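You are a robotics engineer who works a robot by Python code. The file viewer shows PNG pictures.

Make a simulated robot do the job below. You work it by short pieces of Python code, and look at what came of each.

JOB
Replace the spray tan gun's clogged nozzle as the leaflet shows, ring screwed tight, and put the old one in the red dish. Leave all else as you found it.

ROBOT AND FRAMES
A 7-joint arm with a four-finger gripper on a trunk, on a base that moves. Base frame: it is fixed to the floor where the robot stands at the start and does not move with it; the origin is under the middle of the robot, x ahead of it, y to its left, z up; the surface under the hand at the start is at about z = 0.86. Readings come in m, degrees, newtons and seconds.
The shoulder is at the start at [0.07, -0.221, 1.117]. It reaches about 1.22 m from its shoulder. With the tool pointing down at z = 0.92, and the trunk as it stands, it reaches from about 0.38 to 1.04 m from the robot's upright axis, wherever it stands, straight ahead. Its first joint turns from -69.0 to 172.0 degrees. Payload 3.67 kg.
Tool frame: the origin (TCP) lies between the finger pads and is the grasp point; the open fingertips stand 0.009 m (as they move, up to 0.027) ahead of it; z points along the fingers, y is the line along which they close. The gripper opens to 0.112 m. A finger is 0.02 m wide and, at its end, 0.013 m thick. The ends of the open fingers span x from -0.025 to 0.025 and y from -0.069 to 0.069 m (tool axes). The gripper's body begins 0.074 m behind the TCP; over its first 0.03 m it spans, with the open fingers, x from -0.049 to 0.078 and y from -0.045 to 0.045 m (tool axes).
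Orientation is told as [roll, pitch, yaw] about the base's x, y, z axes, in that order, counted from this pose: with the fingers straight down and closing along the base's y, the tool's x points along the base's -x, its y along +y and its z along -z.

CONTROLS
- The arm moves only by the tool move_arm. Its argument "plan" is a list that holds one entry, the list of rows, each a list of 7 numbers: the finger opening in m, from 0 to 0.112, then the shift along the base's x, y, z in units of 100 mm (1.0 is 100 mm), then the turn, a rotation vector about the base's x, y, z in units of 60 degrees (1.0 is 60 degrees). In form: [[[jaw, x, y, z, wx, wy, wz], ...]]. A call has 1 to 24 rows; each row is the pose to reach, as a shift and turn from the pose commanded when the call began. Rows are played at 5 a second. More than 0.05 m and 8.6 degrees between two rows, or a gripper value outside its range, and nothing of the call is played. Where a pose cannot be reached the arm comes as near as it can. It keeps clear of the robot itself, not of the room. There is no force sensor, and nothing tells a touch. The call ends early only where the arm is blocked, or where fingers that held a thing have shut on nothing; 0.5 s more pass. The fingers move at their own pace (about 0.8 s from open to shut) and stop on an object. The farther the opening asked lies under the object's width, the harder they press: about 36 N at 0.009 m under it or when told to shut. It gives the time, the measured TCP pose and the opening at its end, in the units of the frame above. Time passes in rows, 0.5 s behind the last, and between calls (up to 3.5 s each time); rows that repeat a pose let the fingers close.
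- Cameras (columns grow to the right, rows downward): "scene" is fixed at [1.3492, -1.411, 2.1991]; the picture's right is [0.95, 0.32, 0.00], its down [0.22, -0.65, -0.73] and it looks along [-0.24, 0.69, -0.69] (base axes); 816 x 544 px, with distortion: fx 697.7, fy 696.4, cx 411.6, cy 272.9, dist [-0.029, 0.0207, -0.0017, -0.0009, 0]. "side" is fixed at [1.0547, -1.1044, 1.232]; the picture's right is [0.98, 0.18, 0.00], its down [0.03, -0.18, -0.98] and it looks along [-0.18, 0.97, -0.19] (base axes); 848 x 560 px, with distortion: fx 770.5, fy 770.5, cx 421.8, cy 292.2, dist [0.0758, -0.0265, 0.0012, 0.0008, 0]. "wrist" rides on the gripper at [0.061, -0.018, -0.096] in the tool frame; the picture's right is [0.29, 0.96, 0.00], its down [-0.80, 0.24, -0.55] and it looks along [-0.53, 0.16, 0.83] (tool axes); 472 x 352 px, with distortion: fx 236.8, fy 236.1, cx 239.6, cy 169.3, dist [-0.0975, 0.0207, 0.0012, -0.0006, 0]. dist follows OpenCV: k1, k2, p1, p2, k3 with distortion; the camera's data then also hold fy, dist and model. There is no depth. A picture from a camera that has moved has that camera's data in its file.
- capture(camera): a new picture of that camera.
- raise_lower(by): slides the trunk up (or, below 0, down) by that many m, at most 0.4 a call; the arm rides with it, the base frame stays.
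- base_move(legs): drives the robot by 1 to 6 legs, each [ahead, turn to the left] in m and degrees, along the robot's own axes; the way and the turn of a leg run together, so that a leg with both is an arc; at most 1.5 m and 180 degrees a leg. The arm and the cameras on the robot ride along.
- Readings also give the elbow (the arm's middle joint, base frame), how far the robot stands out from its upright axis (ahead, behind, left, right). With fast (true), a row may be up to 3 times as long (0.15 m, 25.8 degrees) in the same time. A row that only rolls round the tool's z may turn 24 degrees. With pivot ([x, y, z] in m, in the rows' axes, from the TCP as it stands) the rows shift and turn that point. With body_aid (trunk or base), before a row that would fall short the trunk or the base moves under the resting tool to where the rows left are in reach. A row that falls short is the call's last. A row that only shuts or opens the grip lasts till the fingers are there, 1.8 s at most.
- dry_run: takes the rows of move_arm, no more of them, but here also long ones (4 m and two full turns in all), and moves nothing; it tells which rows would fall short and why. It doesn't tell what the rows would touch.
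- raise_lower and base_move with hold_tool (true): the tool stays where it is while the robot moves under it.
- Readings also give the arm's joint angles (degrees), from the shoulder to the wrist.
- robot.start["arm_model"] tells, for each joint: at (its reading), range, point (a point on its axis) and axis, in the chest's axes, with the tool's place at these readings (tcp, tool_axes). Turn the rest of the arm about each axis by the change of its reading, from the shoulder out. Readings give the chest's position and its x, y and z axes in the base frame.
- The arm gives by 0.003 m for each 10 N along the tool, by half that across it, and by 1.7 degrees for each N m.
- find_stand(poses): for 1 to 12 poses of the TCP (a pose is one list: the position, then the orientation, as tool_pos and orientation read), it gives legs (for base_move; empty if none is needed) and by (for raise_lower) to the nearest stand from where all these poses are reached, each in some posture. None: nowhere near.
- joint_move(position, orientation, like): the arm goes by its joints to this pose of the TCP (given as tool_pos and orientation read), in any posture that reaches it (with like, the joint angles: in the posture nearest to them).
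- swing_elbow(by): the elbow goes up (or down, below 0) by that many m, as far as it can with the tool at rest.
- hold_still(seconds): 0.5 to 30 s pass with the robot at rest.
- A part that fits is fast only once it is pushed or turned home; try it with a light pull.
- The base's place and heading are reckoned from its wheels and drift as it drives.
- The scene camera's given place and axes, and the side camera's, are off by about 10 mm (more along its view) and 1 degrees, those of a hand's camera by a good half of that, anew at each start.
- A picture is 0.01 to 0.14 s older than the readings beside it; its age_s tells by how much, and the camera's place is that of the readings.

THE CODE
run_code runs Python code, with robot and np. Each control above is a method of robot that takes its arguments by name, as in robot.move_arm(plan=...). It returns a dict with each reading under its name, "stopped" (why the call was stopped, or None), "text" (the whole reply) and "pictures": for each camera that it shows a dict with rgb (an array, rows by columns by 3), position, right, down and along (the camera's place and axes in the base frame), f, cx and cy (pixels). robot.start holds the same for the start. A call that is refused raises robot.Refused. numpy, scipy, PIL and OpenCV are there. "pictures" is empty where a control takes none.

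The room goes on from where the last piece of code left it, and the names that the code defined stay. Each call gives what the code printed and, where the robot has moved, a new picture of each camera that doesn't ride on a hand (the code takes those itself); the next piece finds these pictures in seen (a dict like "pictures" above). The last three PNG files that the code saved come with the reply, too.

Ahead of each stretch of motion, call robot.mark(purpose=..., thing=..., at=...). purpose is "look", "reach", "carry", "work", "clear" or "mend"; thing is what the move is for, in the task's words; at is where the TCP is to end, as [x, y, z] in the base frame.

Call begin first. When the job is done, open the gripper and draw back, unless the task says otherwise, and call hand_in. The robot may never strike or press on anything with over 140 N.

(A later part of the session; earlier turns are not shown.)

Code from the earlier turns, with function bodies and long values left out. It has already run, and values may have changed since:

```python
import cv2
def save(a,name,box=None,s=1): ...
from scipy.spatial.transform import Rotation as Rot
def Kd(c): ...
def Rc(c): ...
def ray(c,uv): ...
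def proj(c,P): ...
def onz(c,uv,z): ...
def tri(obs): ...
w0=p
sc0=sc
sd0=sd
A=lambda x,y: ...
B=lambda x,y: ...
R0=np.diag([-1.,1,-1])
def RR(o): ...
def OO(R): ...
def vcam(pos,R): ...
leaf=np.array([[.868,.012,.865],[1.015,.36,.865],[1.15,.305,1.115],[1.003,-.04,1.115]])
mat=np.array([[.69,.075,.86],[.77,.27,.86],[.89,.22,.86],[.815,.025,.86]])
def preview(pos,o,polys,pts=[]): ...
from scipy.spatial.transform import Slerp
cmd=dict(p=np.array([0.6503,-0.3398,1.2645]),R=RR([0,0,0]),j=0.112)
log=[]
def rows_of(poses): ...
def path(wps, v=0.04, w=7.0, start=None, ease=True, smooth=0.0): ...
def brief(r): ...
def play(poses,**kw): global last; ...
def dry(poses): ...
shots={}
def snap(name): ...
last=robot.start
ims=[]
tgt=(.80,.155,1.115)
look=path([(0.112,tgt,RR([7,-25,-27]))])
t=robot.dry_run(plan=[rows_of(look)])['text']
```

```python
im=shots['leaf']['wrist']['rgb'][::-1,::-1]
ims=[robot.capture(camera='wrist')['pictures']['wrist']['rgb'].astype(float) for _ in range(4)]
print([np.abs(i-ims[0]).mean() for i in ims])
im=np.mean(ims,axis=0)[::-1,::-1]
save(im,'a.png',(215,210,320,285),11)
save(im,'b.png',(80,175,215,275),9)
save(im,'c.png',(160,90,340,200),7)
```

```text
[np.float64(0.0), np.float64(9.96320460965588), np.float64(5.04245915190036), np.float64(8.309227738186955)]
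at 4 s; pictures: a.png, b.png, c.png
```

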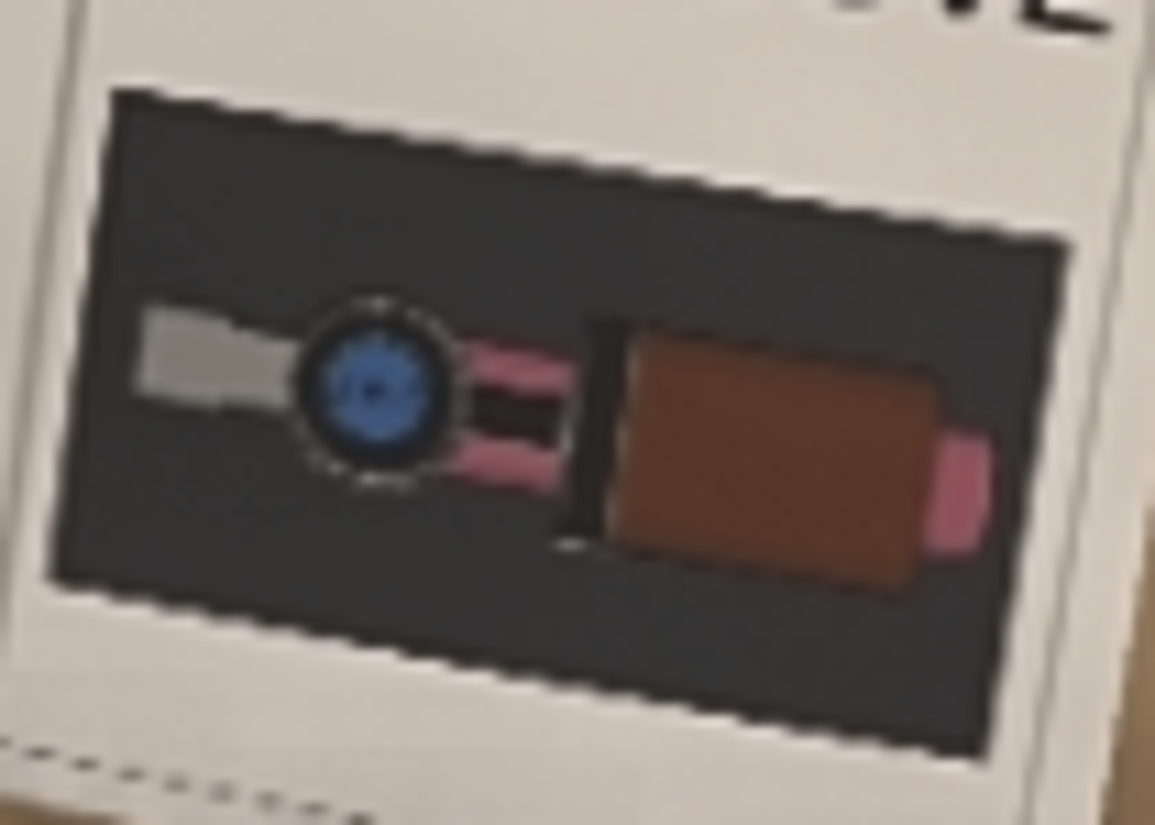

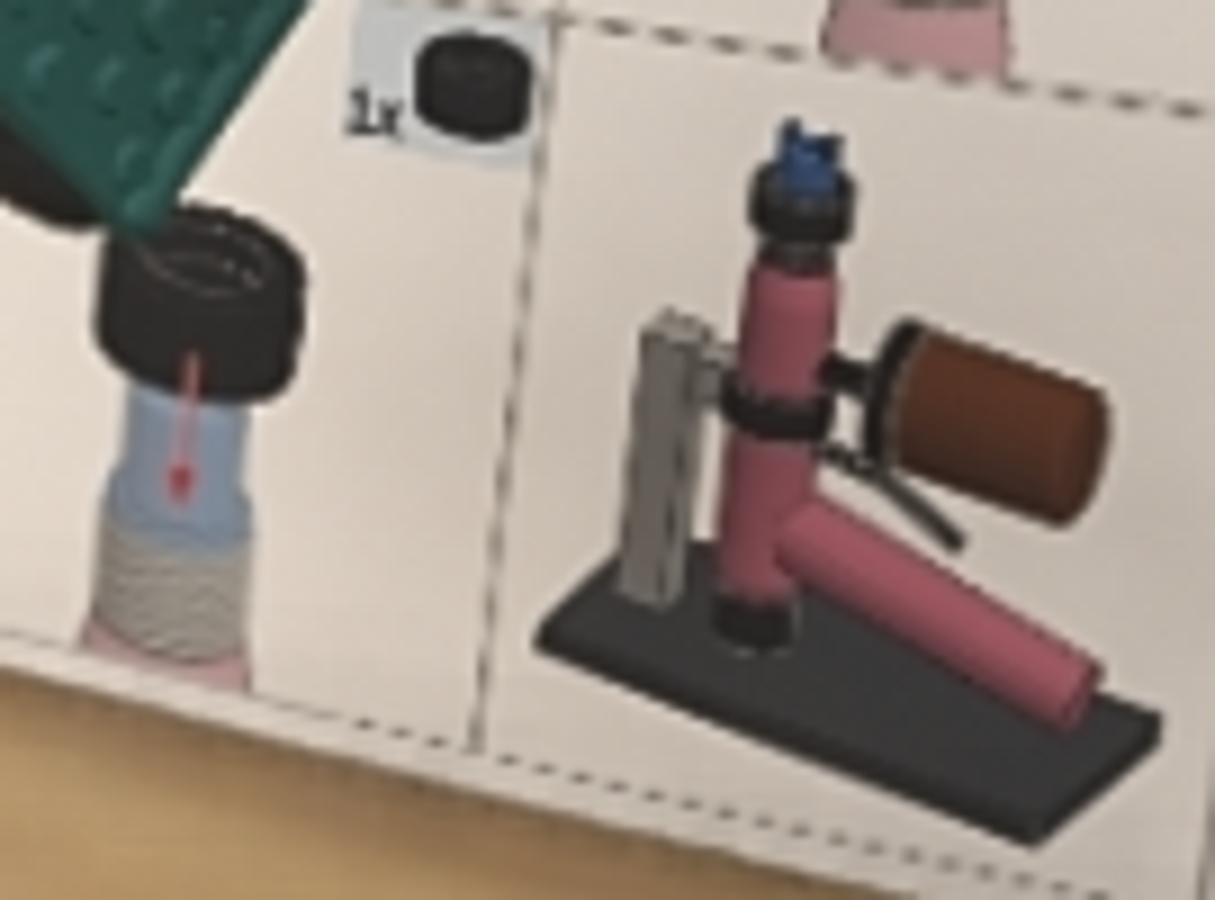

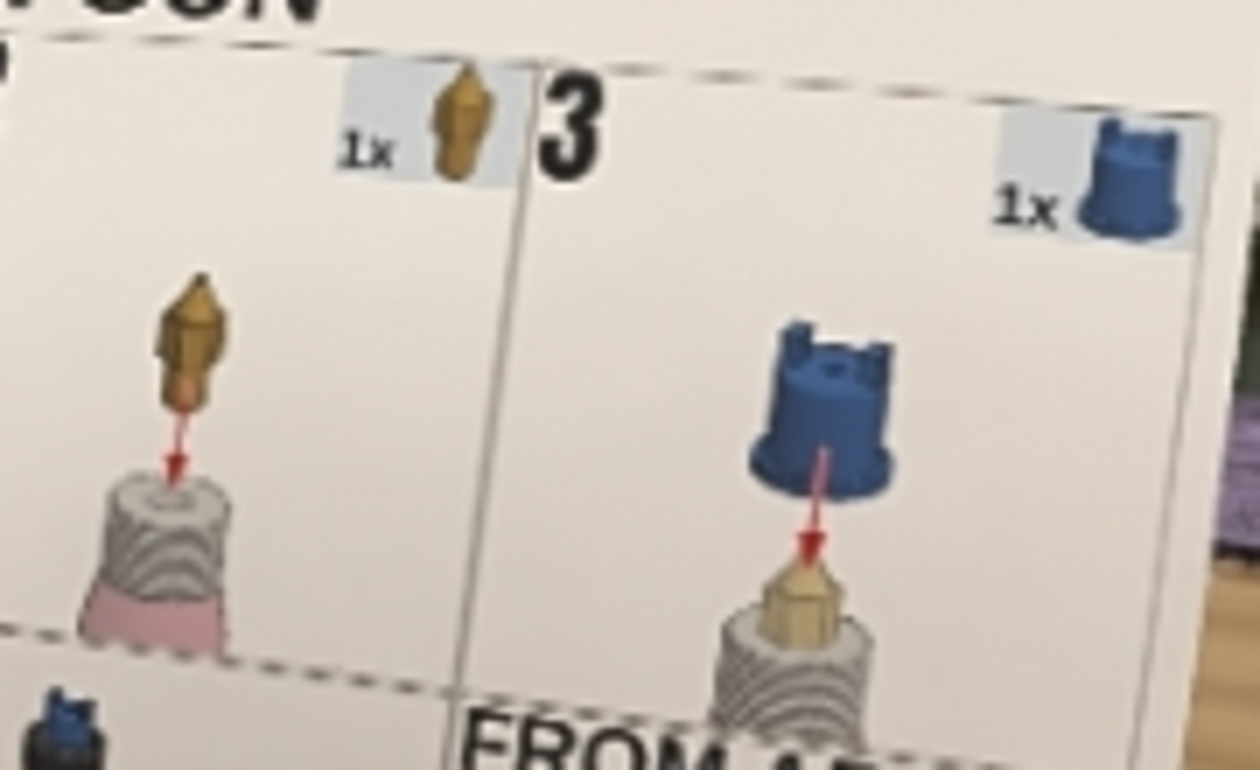

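```python
def avgcap(c,n=4):
    ps=[robot.capture(camera=c)['pictures'][c] for _ in range(n)]
    q=dict(ps[-1]); q['rgb']=np.clip(np.mean([x['rgb'].astype(float) for x in ps],axis=0),0,255).astype(np.uint8); return q
def snap(name,n=4):
    d={c:avgcap(c,n if c!='scene' else 2) for c in ('wrist','side','scene')}
    d['cmd']=dict(cmd); d['read']={k:v for k,v in last.items() if k!='pictures'}
    shots[name]=d; return d
def zoom(rgb,c,half,s,gam=1.0):
    hx,hy=(half,half) if np.isscalar(half) else half
    M=np.array([[1/s,0,c[0]-hx],[0,1/s,c[1]-hy]])
    o=cv2.warpAffine(rgb,M,(int(2*hx*s),int(2*hy*s)),flags=cv2.INTER_CUBIC|cv2.WARP_INVERSE_MAP)
    if gam!=1: o=(255*(o/255.)**gam).astype(np.uint8)
    return o
def sheet(items,name,half=10,s=10,cols=6):
    ts=[]
    for lab,rgb,uv in items:
        t=zoom(rgb,uv,half,s); m=half*s
        for a,b in (((m-14,m),(m-5,m)),((m+5,m),(m+14,m)),((m,m-14),(m,m-5)),((m,m+5),(m,m+14))): cv2.line(t,a,b,(0,255,0),1)
        cv2.putText(t,lab,(2,14),0,.45,(255,255,0),1); cv2.rectangle(t,(0,0),(2*m-1,2*m-1),(0,0,0),1); ts.append(t)
    while len(ts)%cols: ts.append(np.zeros_like(ts[0]))
    save(np.vstack([np.hstack(ts[i:i+cols]) for i in range(0,len(ts),cols)]),name)
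L=lambda x,y:(471-(x/3-.33),351-(y/3-.33))
W=lambda x,y:(x/2-.25,y/2-.25)
B8=lambda x,y:(380+x/8-.44,310+y/8-.44)
ties={
 'cap':{'scene':A(305,658),'side':B(538,150),'s0':W(239,391)},
 'tip':{'scene':A(651,149),'side':B8(633,222),'leaf':L(521,927)},
 'hole':{'scene':A(606,197),'side':B8(515,355),'leaf':L(645,976)},
 'mat4':{'scene':A(530,319),'side':B8(343,625),'leaf':L(968,974)},
 'mat3':{'scene':A(714,180),'leaf':L(488,871)},
 'mat1':{'scene':A(397,241),'s0':W(806,279)},
 'mat2':{'scene':A(587,111),'s0':W(883,371),'side':B8(345,282)},
 'bk1':{'scene':A(573,207),'side':B8(401,375),'leaf':L(700,1030)},
 'bk2':{'scene':A(598,221),'side':B8(507,393),'leaf':L(713,957)},
 'lb':{'scene':A(581,338),'side':B8(524,645),'leaf':L(937,906),'s0':W(696,374)},
 'lback':{'scene':A(780,461),'side':(563,415),'s0':W(594,449)},
 'lt':{'scene':A(757,137),'side':(540.5,226),'leaf':L(1029,257),'s0':W(667,614)},
 'so1':{'scene':A(907,437),'side':(625.5,388),'s0':W(555,524)},
 'so2':{'scene':A(976,474),'side':(667.5,394.5),'s0':W(565,507)},
 'ba1':{'scene':A(991,251),'side':(645.5,298.5),'s0':W(636,594)},
 'ba2':{'scene':(525.3,242),'side':(686.5,302),'s0':W(608,607)},
 'pl1':{'scene':A(866,638),'side':(649,458.5),'s0':W(481,475)},
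 'pl2':{'scene':A(903,723),'side':(694,484),'s0':W(435,484)},
 'gb':{'scene':A(459,855),'side':B(910,915),'s0':W(376,288)},
}
ties['so1']['s0'],ties['so2']['s0']=W(583,507),W(558,523)
def camof(k): return {'scene':shots['leaf']['scene'],'side':shots['leaf']['side']}[k] if k in('scene','side') else shots[k]['wrist']
items=[(n+' '+k,camof(k)['rgb'],uv) for n,o in ties.items() for k,uv in o.items()]
sheet(items[:30],'a.png'); sheet(items[30:],'b.png')
wl=shots['leaf']['wrist']; rd=shots['leaf']['read']; Rt=RR(rd['orientation'])
print(Rt.T@(wl['position']-np.array(rd['tool_pos'])), Rc(wl)@Rt)
print(rd['text'])
```

```text
[ 0.0604 -0.0164 -0.0952] [[ 0.288   0.9577 -0.0001]
 [-0.7975  0.2398 -0.5535]
 [-0.53    0.1595  0.8328]]
t: 3.5
tool_pos: [0.8001, 0.1539, 1.1131]
orientation: [6.9, -24.9, -26.9]
opening: 0.1122
joint angles: [148.7, -13.9, 30.8, 87.5, -33.3, -44.2, 78.9]
elbow: [0.3575, -0.0807, 1.5304]
joints allow a turn about the tool's z of: [0.0, -270.0]
trunk travel left (down, up): [-0.565, 0.275]
robot x, y, heading: [0.0021, 0.0016, -0.2]
stands out: [0.853, 0.28, 0.3, 0.303]
chest position: [0.0009, 0.0006, 1.118]
chest axes: [[1.0, -0.0001, -0.0005], [0.0001, 1.0, 0.0003], [0.0005, -0.0003, 1.0]]
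at 4 s; pictures: a.png, b.png
```

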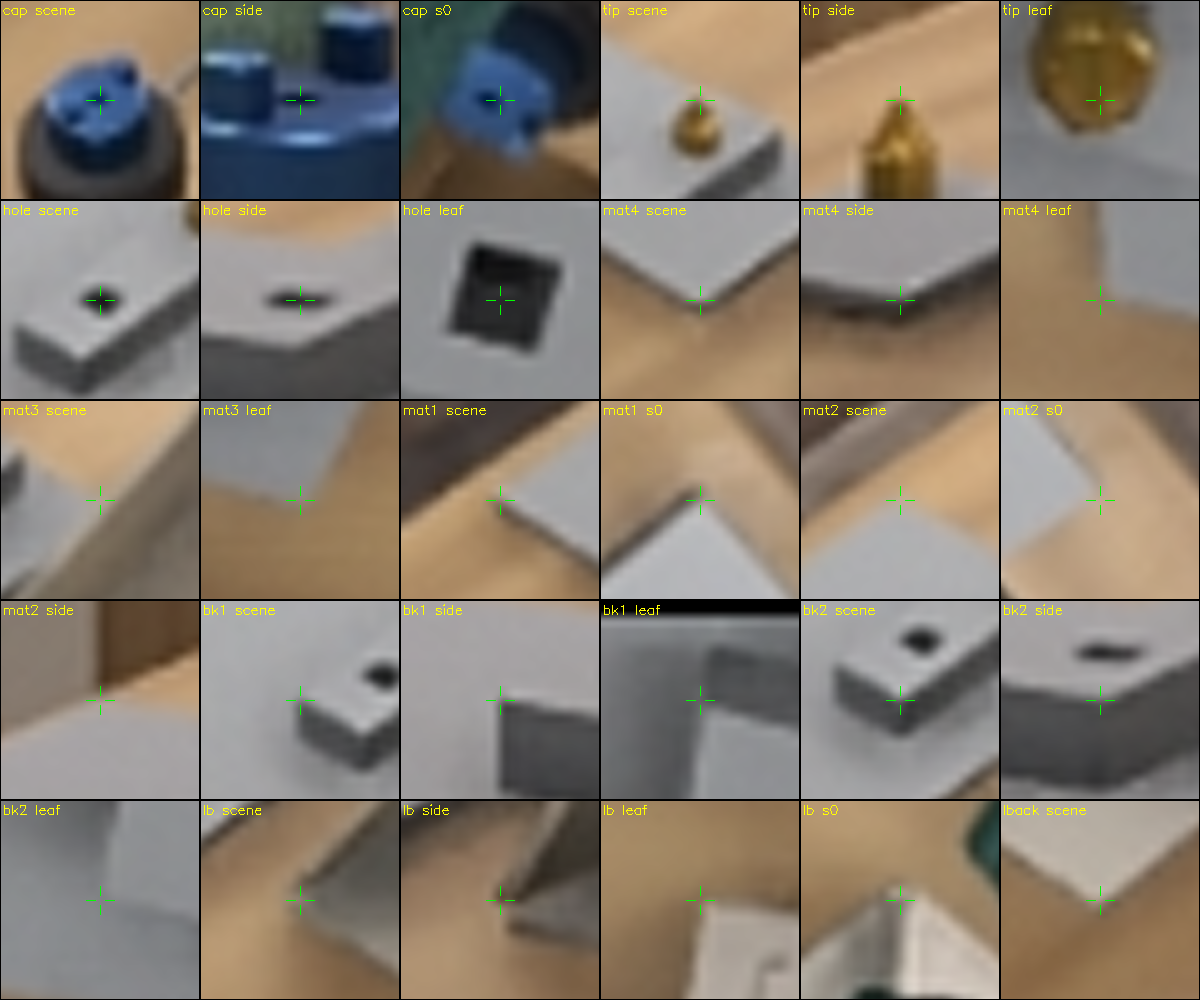

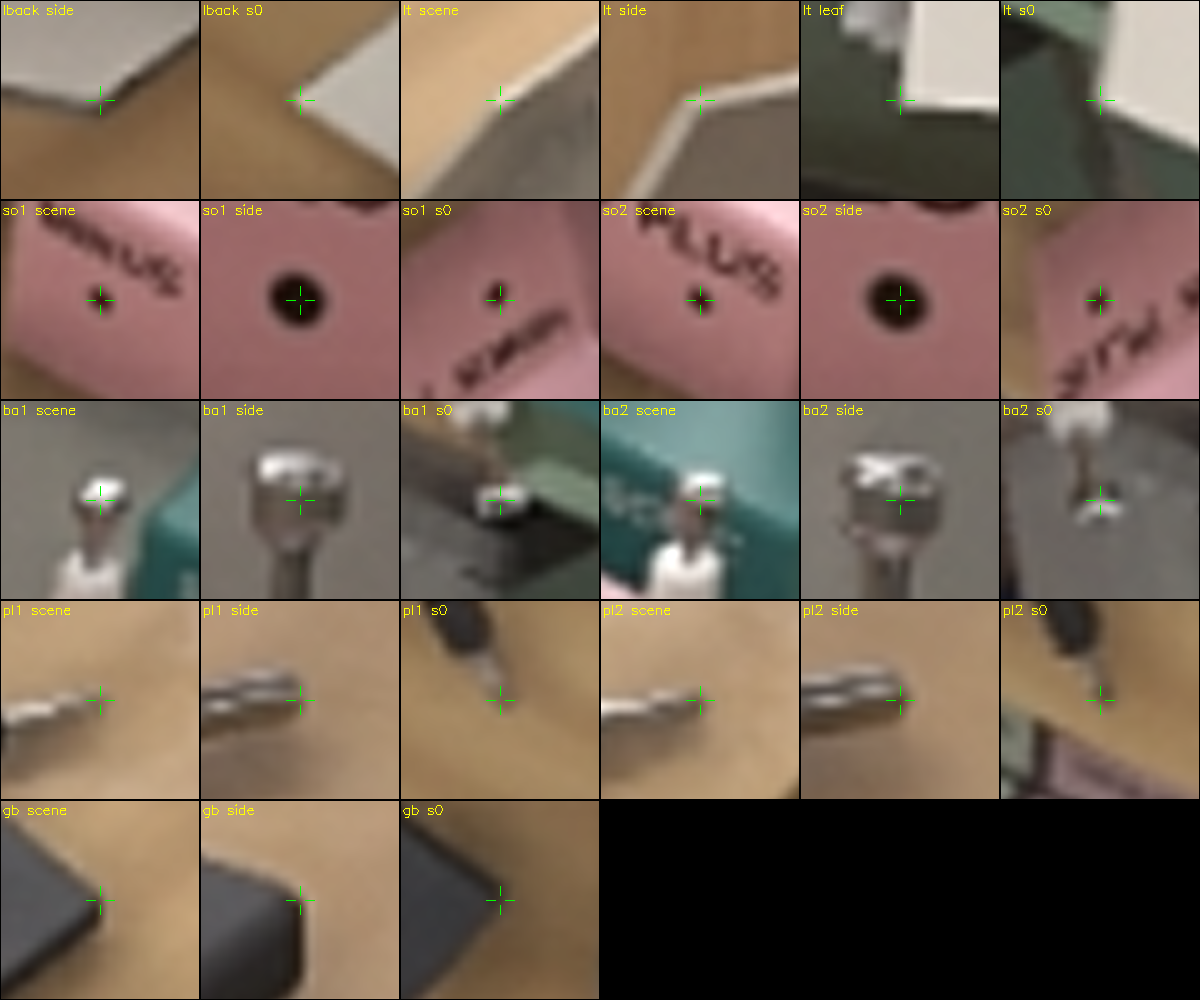

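```python
from scipy.optimize import least_squares
def nudge(n,k,dx,dy): u=ties[n][k]; ties[n][k]=(u[0]+dx,u[1]+dy)
for a in [('cap','s0',-1.3,0),('cap','scene',-.2,.1),('hole','leaf',.4,-.1),('mat4','leaf',.6,.2),('mat4','scene',0,.3),('mat3','leaf',.5,1),('mat1','s0',0,-.3),('mat2','s0',.3,-.3),('mat2','scene',0,.4),('bk1','leaf',.4,.5),('bk2','leaf',.2,.2),('lb','leaf',.3,.2),('lb','s0',.3,-.8),('lb','side',0,-.5),('lb','scene',0,-1),('lback','scene',0,.6),('lback','side',0,.4),('lt','leaf',.2,.7),('lt','side',-1,-.7),('lt','scene',-.4,-.5),('so1','s0',-.1,-.5),('so1','side',-.2,0),('so2','side',-.3,0),('ba2','side',-.7,0),('ba1','side',-.3,0)]: nudge(*a)
del ties['tip']['leaf']; del ties['mat3']
CAMp=np.array([0.0605,-0.0178,-0.0957]); CAMR=Rc(w0)@R0
u_,_,vt=np.linalg.svd(CAMR); CAMR=u_@vt
def orth(M): u,_,vt=np.linalg.svd(M); return u@vt
def corr(c,e):
    # e: shift (m) and turn (rad) in the camera's own axes
    M=orth(Rc(c)); q=dict(c); N=Rot.from_rotvec(e[3:]).as_matrix().T@M
    q.update(position=np.array(c['position'])+M.T@e[:3],right=N[0],down=N[1],along=N[2]); return q
E=dict(scene=np.zeros(6),side=np.zeros(6),wrist=np.zeros(6))
def C(k,EE=None):
    EE=EE or E
    return corr(camof(k),EE[k if k in('scene','side') else 'wrist'])
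def BA(extra=None,nx=0,x0x=[],verbose=True):
    names=list(ties)
    P0=np.array([tri([(C(k),uv) for k,uv in ties[n].items()])[0] for n in names])
    x0=np.r_[E['scene'],E['side'],E['wrist'],P0.ravel(),x0x]
    def unpack(x):
        return dict(scene=x[:6],side=x[6:12],wrist=x[12:18]),dict(zip(names,x[18:18+3*len(names)].reshape(-1,3))),x[18+3*len(names):]
    def f(x,show=False):
        EE,P,xx=unpack(x); cs={}; r=[]
        for n in names:
            for k,uv in ties[n].items():
                if k not in cs: cs[k]=C(k,EE)
                e=proj(cs[k],P[n])[0]-uv; r+=list(e/.5)
                if show and np.abs(e).max()>.8: print('  res',n,k,e)
        for k,s in (('scene',1),('side',1),('wrist',.6)):
            r+=list(EE[k]/(s*np.array([.008,.008,.015,.015,.015,.015])))
        for a,b in (('mat1','mat2'),('mat1','mat4'),('bk1','bk2'),('bk1','hole'),('pl1','pl2'),('so1','so2')): r.append((P[a][2]-P[b][2])/.0005)
        if extra: r+=list(extra(EE,P,xx,show))
        return np.array(r)
    s=least_squares(f,x0,loss='soft_l1',f_scale=2,x_scale=.01)
    EE,P,xx=unpack(s.x); E.update(EE); f(s.x,verbose)
    sd_=np.sqrt(np.diag(np.linalg.inv(s.jac.T@s.jac))); SE,SP,sx=unpack(sd_)
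    if verbose:
        for k in E: print(k,E[k][:3]*1000,np.degrees(E[k][3:]),'sd',SE[k][:3]*1000,np.degrees(SE[k][3:]))
        for n in names: print(n,P[n],SP[n])
        print('x',xx,sx,'cost',s.cost)
    return P,xx
P,_=BA()
```

```text
res lb scene [-1.4626  0.4222]
  res ba1 s0 [-0.0213 -1.1095]
  res gb scene [ 5.0798 -9.5867]
  res gb side [-0.8295  0.6008]
  res gb s0 [-0.5503 24.4015]
scene [ 10.2199  -1.2028 -11.2966] [ 0.4744  0.8116 -0.6272] sd [6.769  6.2238 7.9993] [0.2117 0.2652 0.36  ]
side [-11.6687  -1.6179  10.9551] [0.2726 0.0404 0.419 ] sd [4.997  4.474  5.4462] [0.1907 0.297  0.3472]
wrist [-1.3403 -1.1222  1.7687] [-0.2038 -0.1294  0.093 ] sd [4.2742 3.9223 5.2187] [0.3311 0.2152 0.2598]
cap [ 0.8891 -0.4836  1.0601] [0.0039 0.004  0.0038]
tip [0.8694 0.2089 0.908 ] [0.0056 0.0063 0.0048]
hole [0.8499 0.1628 0.8892] [0.0055 0.0046 0.0046]
mat4 [0.8375 0.0284 0.8716] [0.0053 0.0045 0.0045]
mat1 [0.7097 0.0806 0.8716] [0.006  0.0052 0.0045]
mat2 [0.7918 0.2846 0.8717] [0.0061 0.0059 0.0046]
bk1 [0.8279 0.1447 0.8891] [0.0055 0.0046 0.0046]
bk2 [0.8535 0.1347 0.8892] [0.0054 0.0045 0.0045]
lb [0.8723 0.0266 0.8698] [0.0052 0.0045 0.0044]
lback [ 1.0493 -0.0453  0.8646] [0.0046 0.0047 0.0046]
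lt [ 1.0116 -0.0322  1.1289] [0.004  0.0042 0.0038]
so1 [ 1.1327 -0.0334  0.9051] [0.0043 0.0046 0.0046]
so2 [ 1.1851 -0.053   0.9051] [0.0042 0.0046 0.0047]
ba1 [1.1618 0.0425 1.018 ] [0.0042 0.0047 0.0045]
ba2 [1.2142 0.0231 1.0173] [0.0041 0.0047 0.0046]
pl1 [ 1.1487 -0.1912  0.8688] [0.0041 0.0045 0.0046]
pl2 [ 1.1891 -0.2545  0.8688] [0.0041 0.0044 0.0046]
gb [ 0.9563 -0.394   0.8445] [0.0046 0.0045 0.0043]
x [] [] cost 171.07751725318744
at 4 s; pictures: none, as the robot has not moved
```

```python
del ties['gb']['s0']
P,_=BA(verbose=False); print(P['cap'],P['gb'])
G=P['cap'][:2].copy()
Y=lambda a:RR([0,0,a])
way=path([(0.09,(.85,-.25,1.17),RR([0,-5,-110])),(0.07,(G[0]-.005,G[1]+.03,1.15),Y(-160)),(0.066,(G[0],G[1],1.105),Y(-165))],w=7.8,smooth=1.2)
t=robot.dry_run(plan=[rows_of(way)])['text']; print(len(way),t)
if 'every row' in t:
    robot.mark(purpose='reach',thing='ring',at=[float(G[0]),float(G[1]),1.057])
    r=play(way); print(r['text'])
    d=snap('r0')
    save(d['wrist']['rgb'],'w.png',s=3)
    save(d['side']['rgb'],'b.png',(290,200,470,430),5)
```

```text
[ 0.8899 -0.4832  1.06  ] [ 0.9648 -0.4502  0.8773]
20 every row is in reach
t 8.2 pos [0.8912, -0.4857, 1.1057] ori [-0.2, 0.0, -165.0] open 0.0672 J [135.8, 12.9, -12.3, 64.0, -0.2, -70.3, 147.3] stopped None | cmd [ 0.8899 -0.4832  1.105 ] [   0.    0. -165.]
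t: 8.2
tool_pos: [0.8912, -0.4857, 1.1057]
orientation: [-0.2, 0.0, -165.0]
opening: 0.0672
joint angles: [135.8, 12.9, -12.3, 64.0, -0.2, -70.3, 147.3]
elbow: [0.448, -0.3474, 1.4547]
joints allow a turn about the tool's z of: [50.0, -350.0]
trunk travel left (down, up): [-0.565, 0.275]
robot x, y, heading: [0.0021, 0.0016, -0.2]
stands out: [0.971, 0.28, 0.3, 0.544]
chest position: [0.0006, 0.0006, 1.1179]
chest axes: [[1.0, 0.0, -0.0001], [0.0, 1.0, 0.0002], [0.0001, -0.0002, 1.0]]
at 8 s; pictures: scene, side, w.png, b.png
```

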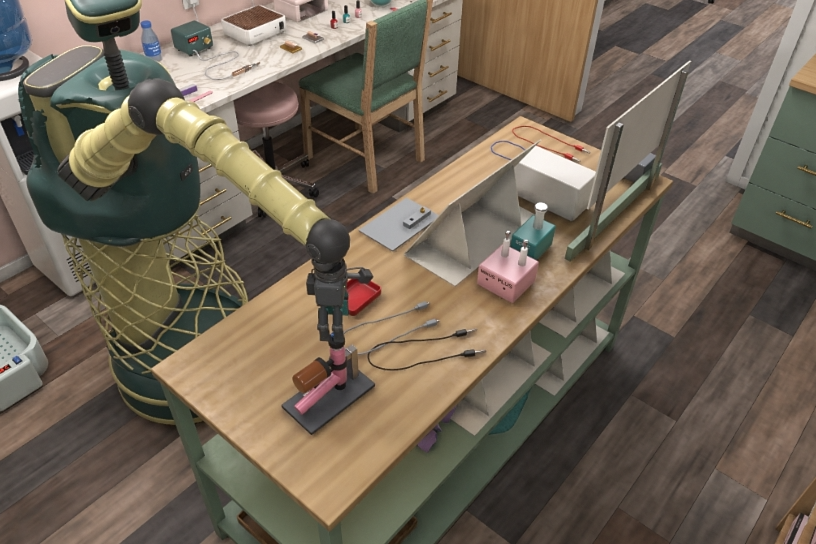

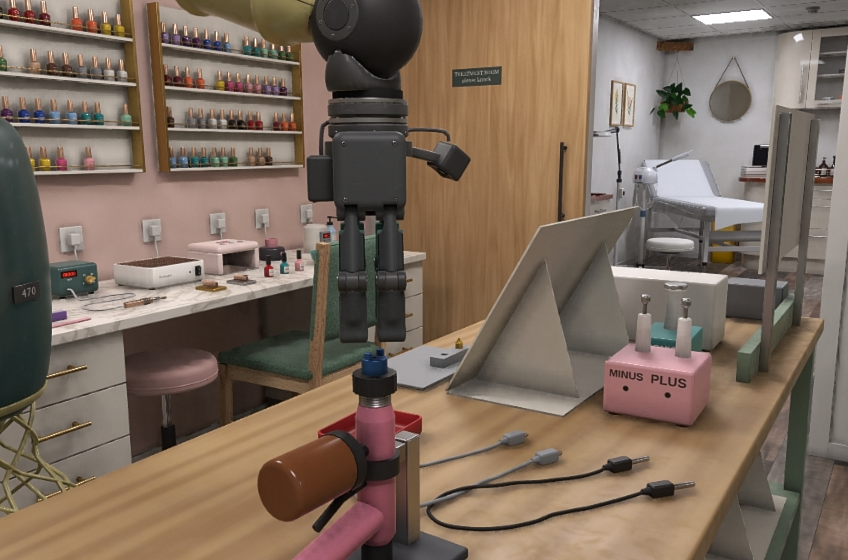

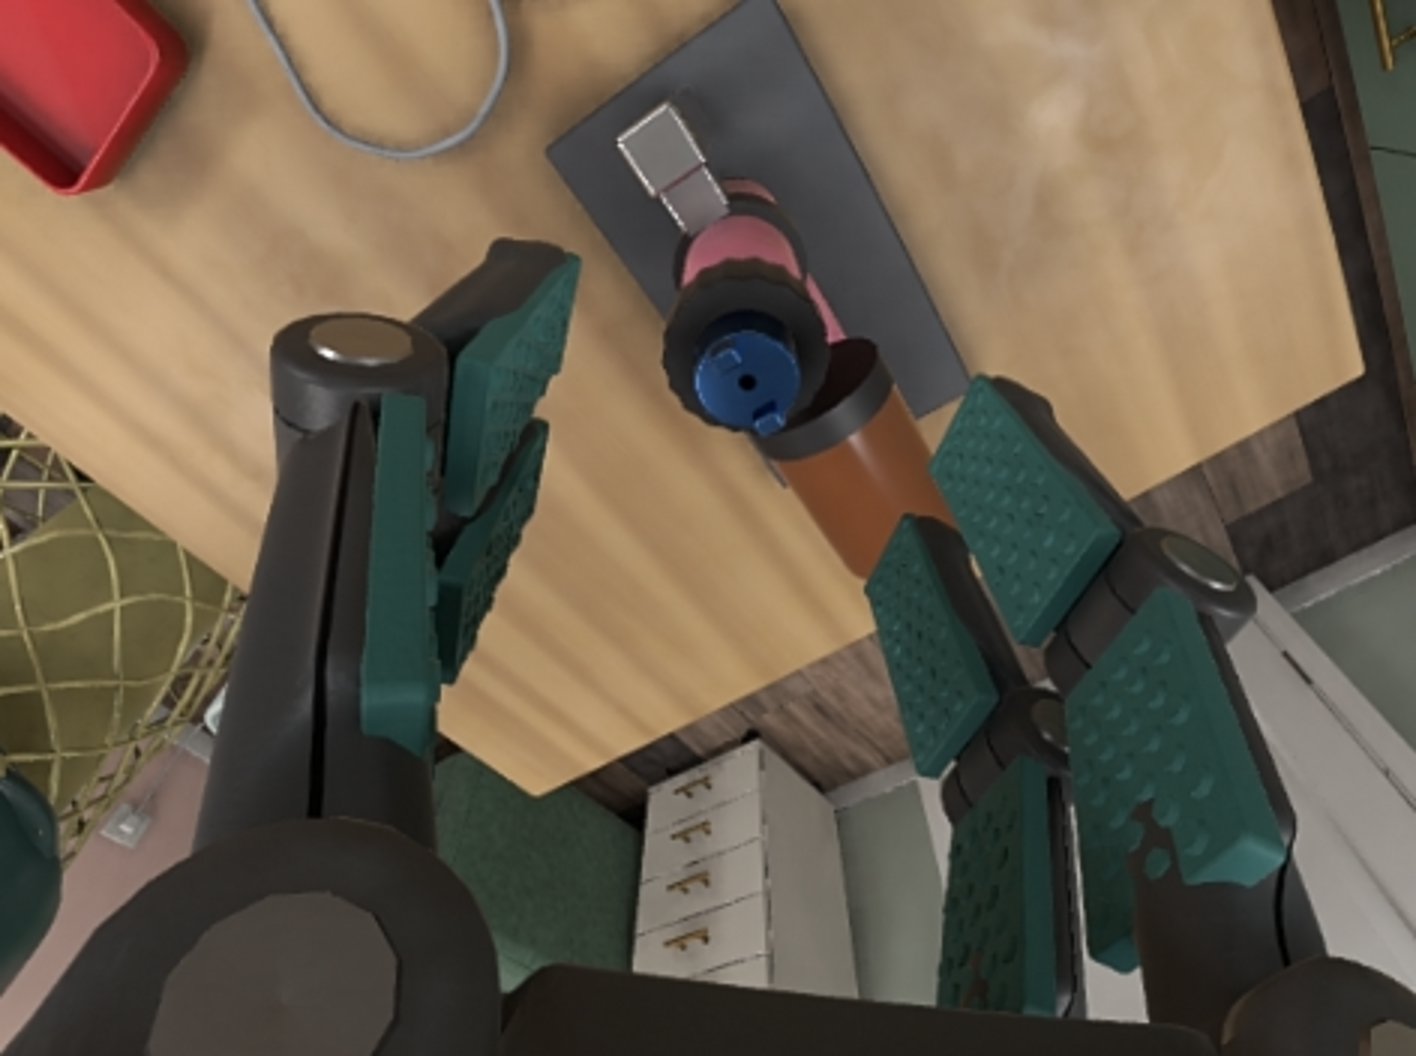

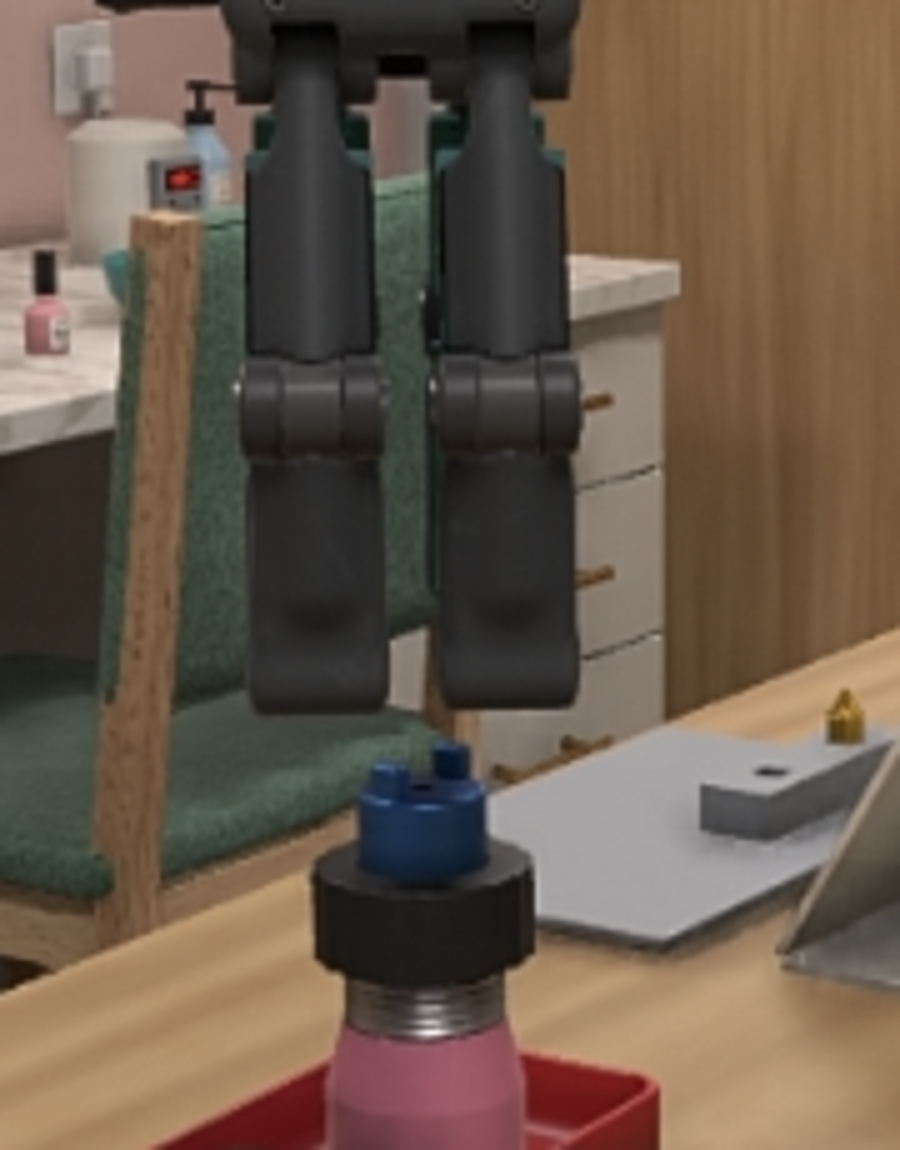

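```python
def toolof(name):
    w=shots[name]['wrist']; R=orth(orth(Rc(w)).T@CAMR); return np.array(w['position'])-R@CAMp,R
for n in shots:
    p_,R=toolof(n); rd=shots[n]['read']; c=shots[n]['cmd']
    print(n,'cam-derived',p_,OO(R),'d_cmd',(p_-c['p'])*1000,'read-cmd',(np.array(rd['tool_pos'])-c['p'])*1000)
w=shots['r0']['wrist']['rgb']
def grid(rgb,box,s,name,step=10,gam=1.0,pts=None,polys=None):
    x0,y0,x1,y1=box
    o=zoom(rgb,((x0+x1)/2,(y0+y1)/2),((x1-x0)/2,(y1-y0)/2),s,gam)
    for x in range(int(np.ceil(x0/step))*step,int(x1),step):
        X=int(round((x-x0)*s)); cv2.line(o,(X,0),(X,8),(0,255,255),1); cv2.putText(o,str(x),(X-12,22),0,.42,(255,255,0),1)
        for y in range(int(np.ceil(y0/step))*step,int(y1),step): cv2.circle(o,(X,int(round((y-y0)*s))),1,(0,255,255),-1)
    for y in range(int(np.ceil(y0/step))*step,int(y1),step):
        Yy=int(round((y-y0)*s)); cv2.line(o,(0,Yy),(8,Yy),(0,255,255),1); cv2.putText(o,str(y),(10,Yy+4),0,.42,(255,255,0),1)
    if pts is not None:
        for u in pts: cv2.circle(o,(int(round((u[0]-x0)*s)),int(round((u[1]-y0)*s))),3,(255,0,255),-1)
    for pl in polys or []:
        cv2.polylines(o,[np.round((np.array(pl)-[x0,y0])*s*16).astype(np.int32)],False,(0,255,0),1,cv2.LINE_AA,4)
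    if name: save(o,name)
    return o
def padpts(op,zt): return np.array([[x,sy*op/2,zt] for sy in(-1,1) for x in (.025,.005,-.005,-.025)])
p_,R=toolof('r0')
uv=proj(C('r0'),p_+padpts(.066,.021)@R.T)
grid(w,(130,70,210,240),6,'a.png',gam=.7,pts=uv)
grid(w,(275,115,385,270),7,'b.png',gam=.7,pts=uv)
grid(w,(170,20,300,160),8,'c.png',gam=.7,pts=proj(C('r0'),P['cap']))
```

```text
s0 cam-derived [ 0.6512 -0.3403  1.2638] [ 0.  0. -0.] d_cmd [ 0.9 -0.5 -0.7] read-cmd [ 0.1 -0.1 -0.3]
leaf cam-derived [0.801  0.1551 1.1128] [  6.8907 -24.892  -26.8756] d_cmd [ 0.9999  0.1242 -2.1805] read-cmd [ 0.1 -1.1 -1.9]
r0 cam-derived [ 0.8918 -0.4838  1.1061] [  -0.0951    0.066  -164.84  ] d_cmd [ 1.9585 -0.5714  1.101 ] read-cmd [ 1.3332 -2.4513  0.7   ]
at 8 s; pictures: a.png, b.png, c.png
```

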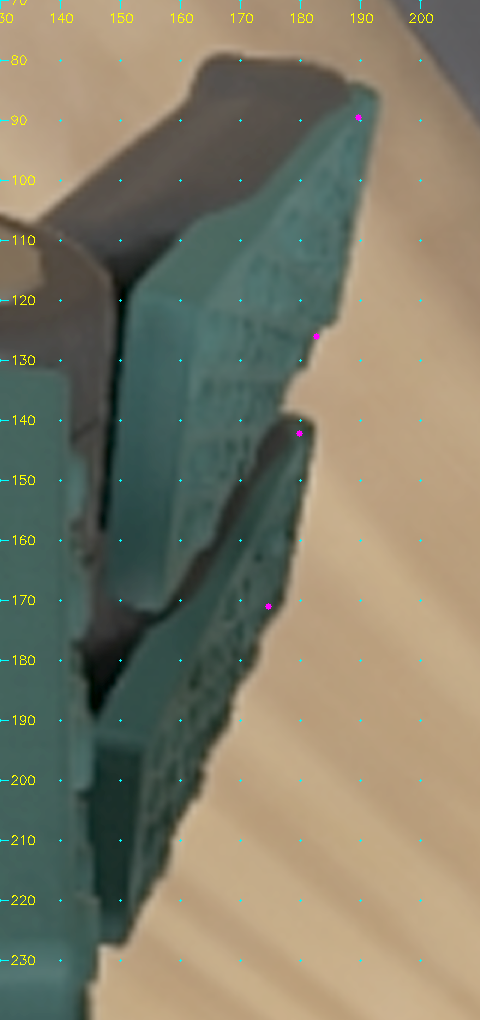

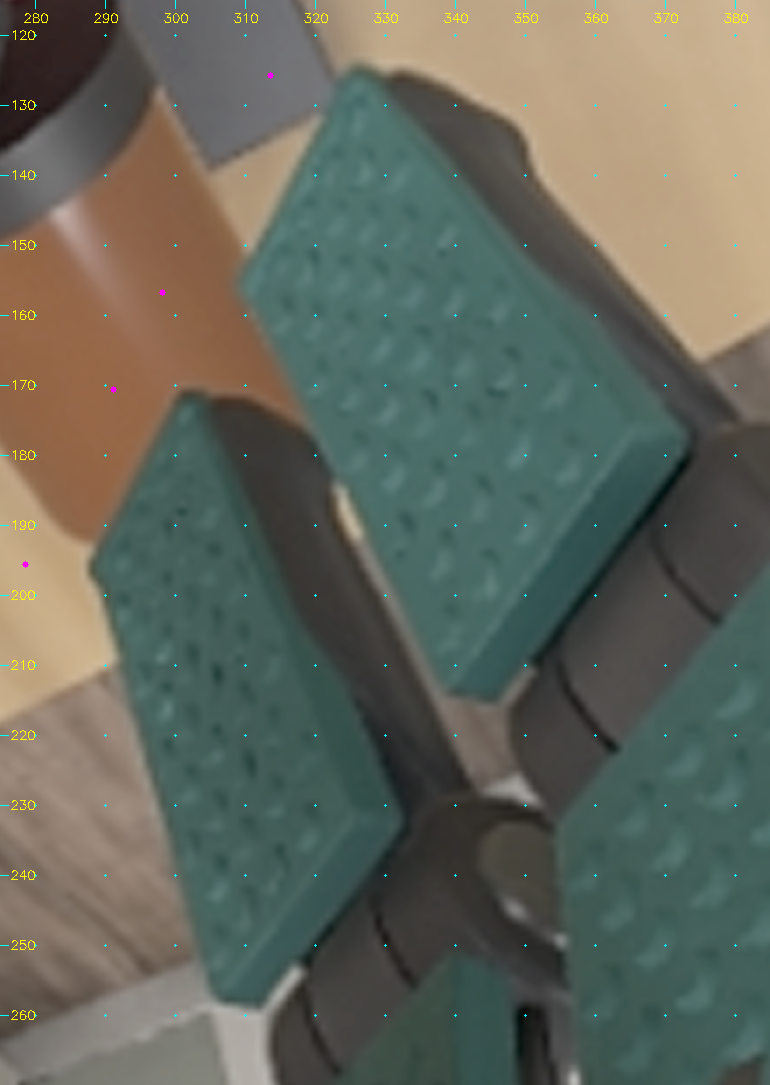

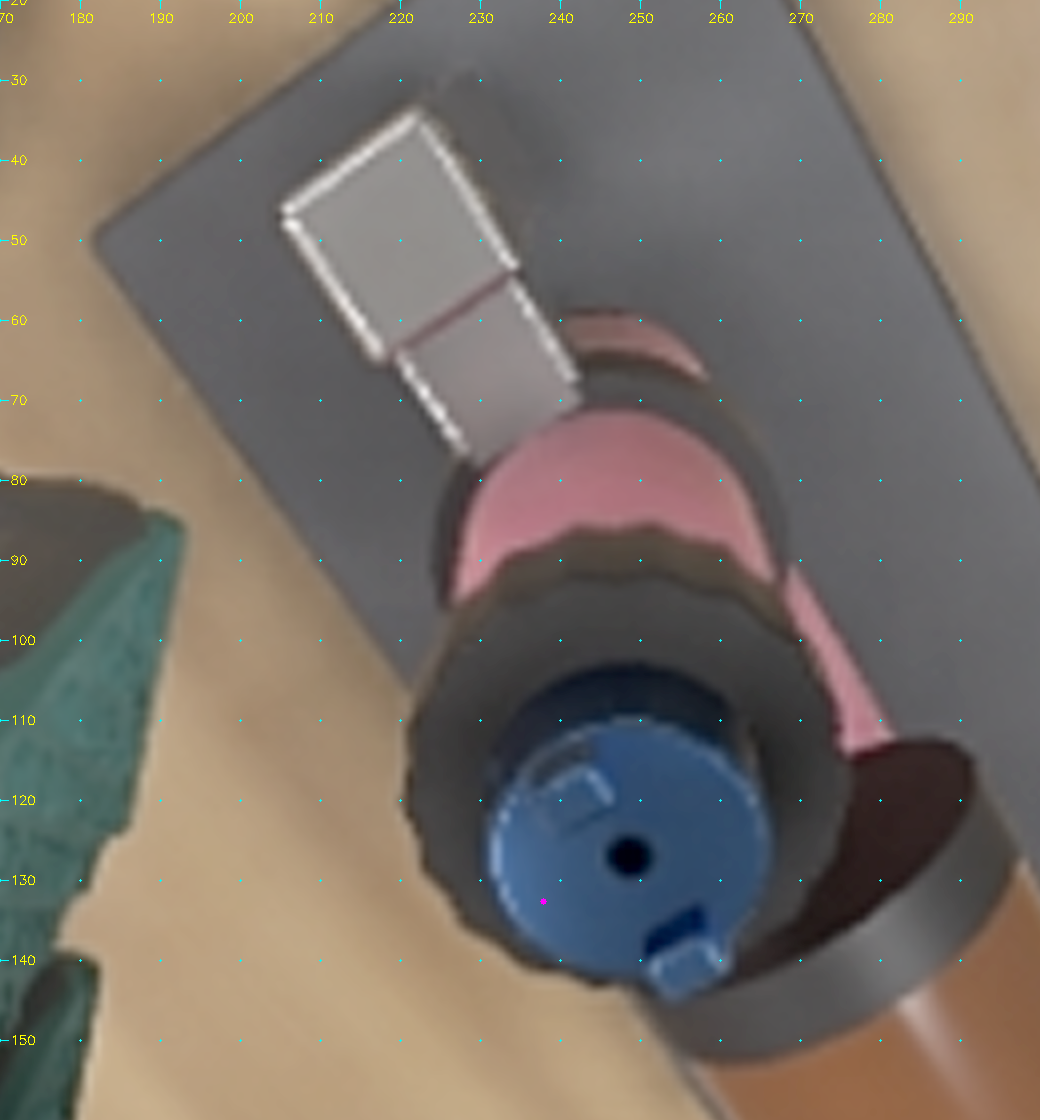

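```python
wl=shots['leaf']['wrist']['rgb']
a=grid(wl,(35,65,145,235),6,None,gam=.7); b=grid(w0['rgb'],(320,135,455,305),6,None,gam=.7)
save(np.hstack([a,b]),'a.png')
grid(shots['r0']['side']['rgb'],(325,260,435,450),6,'b.png',gam=.6)
a=grid(shots['leaf']['scene']['rgb'],(275,320,385,440),8,'c.png',gam=.8)
```

```text
at 8 s; pictures: a.png, b.png, c.png
```

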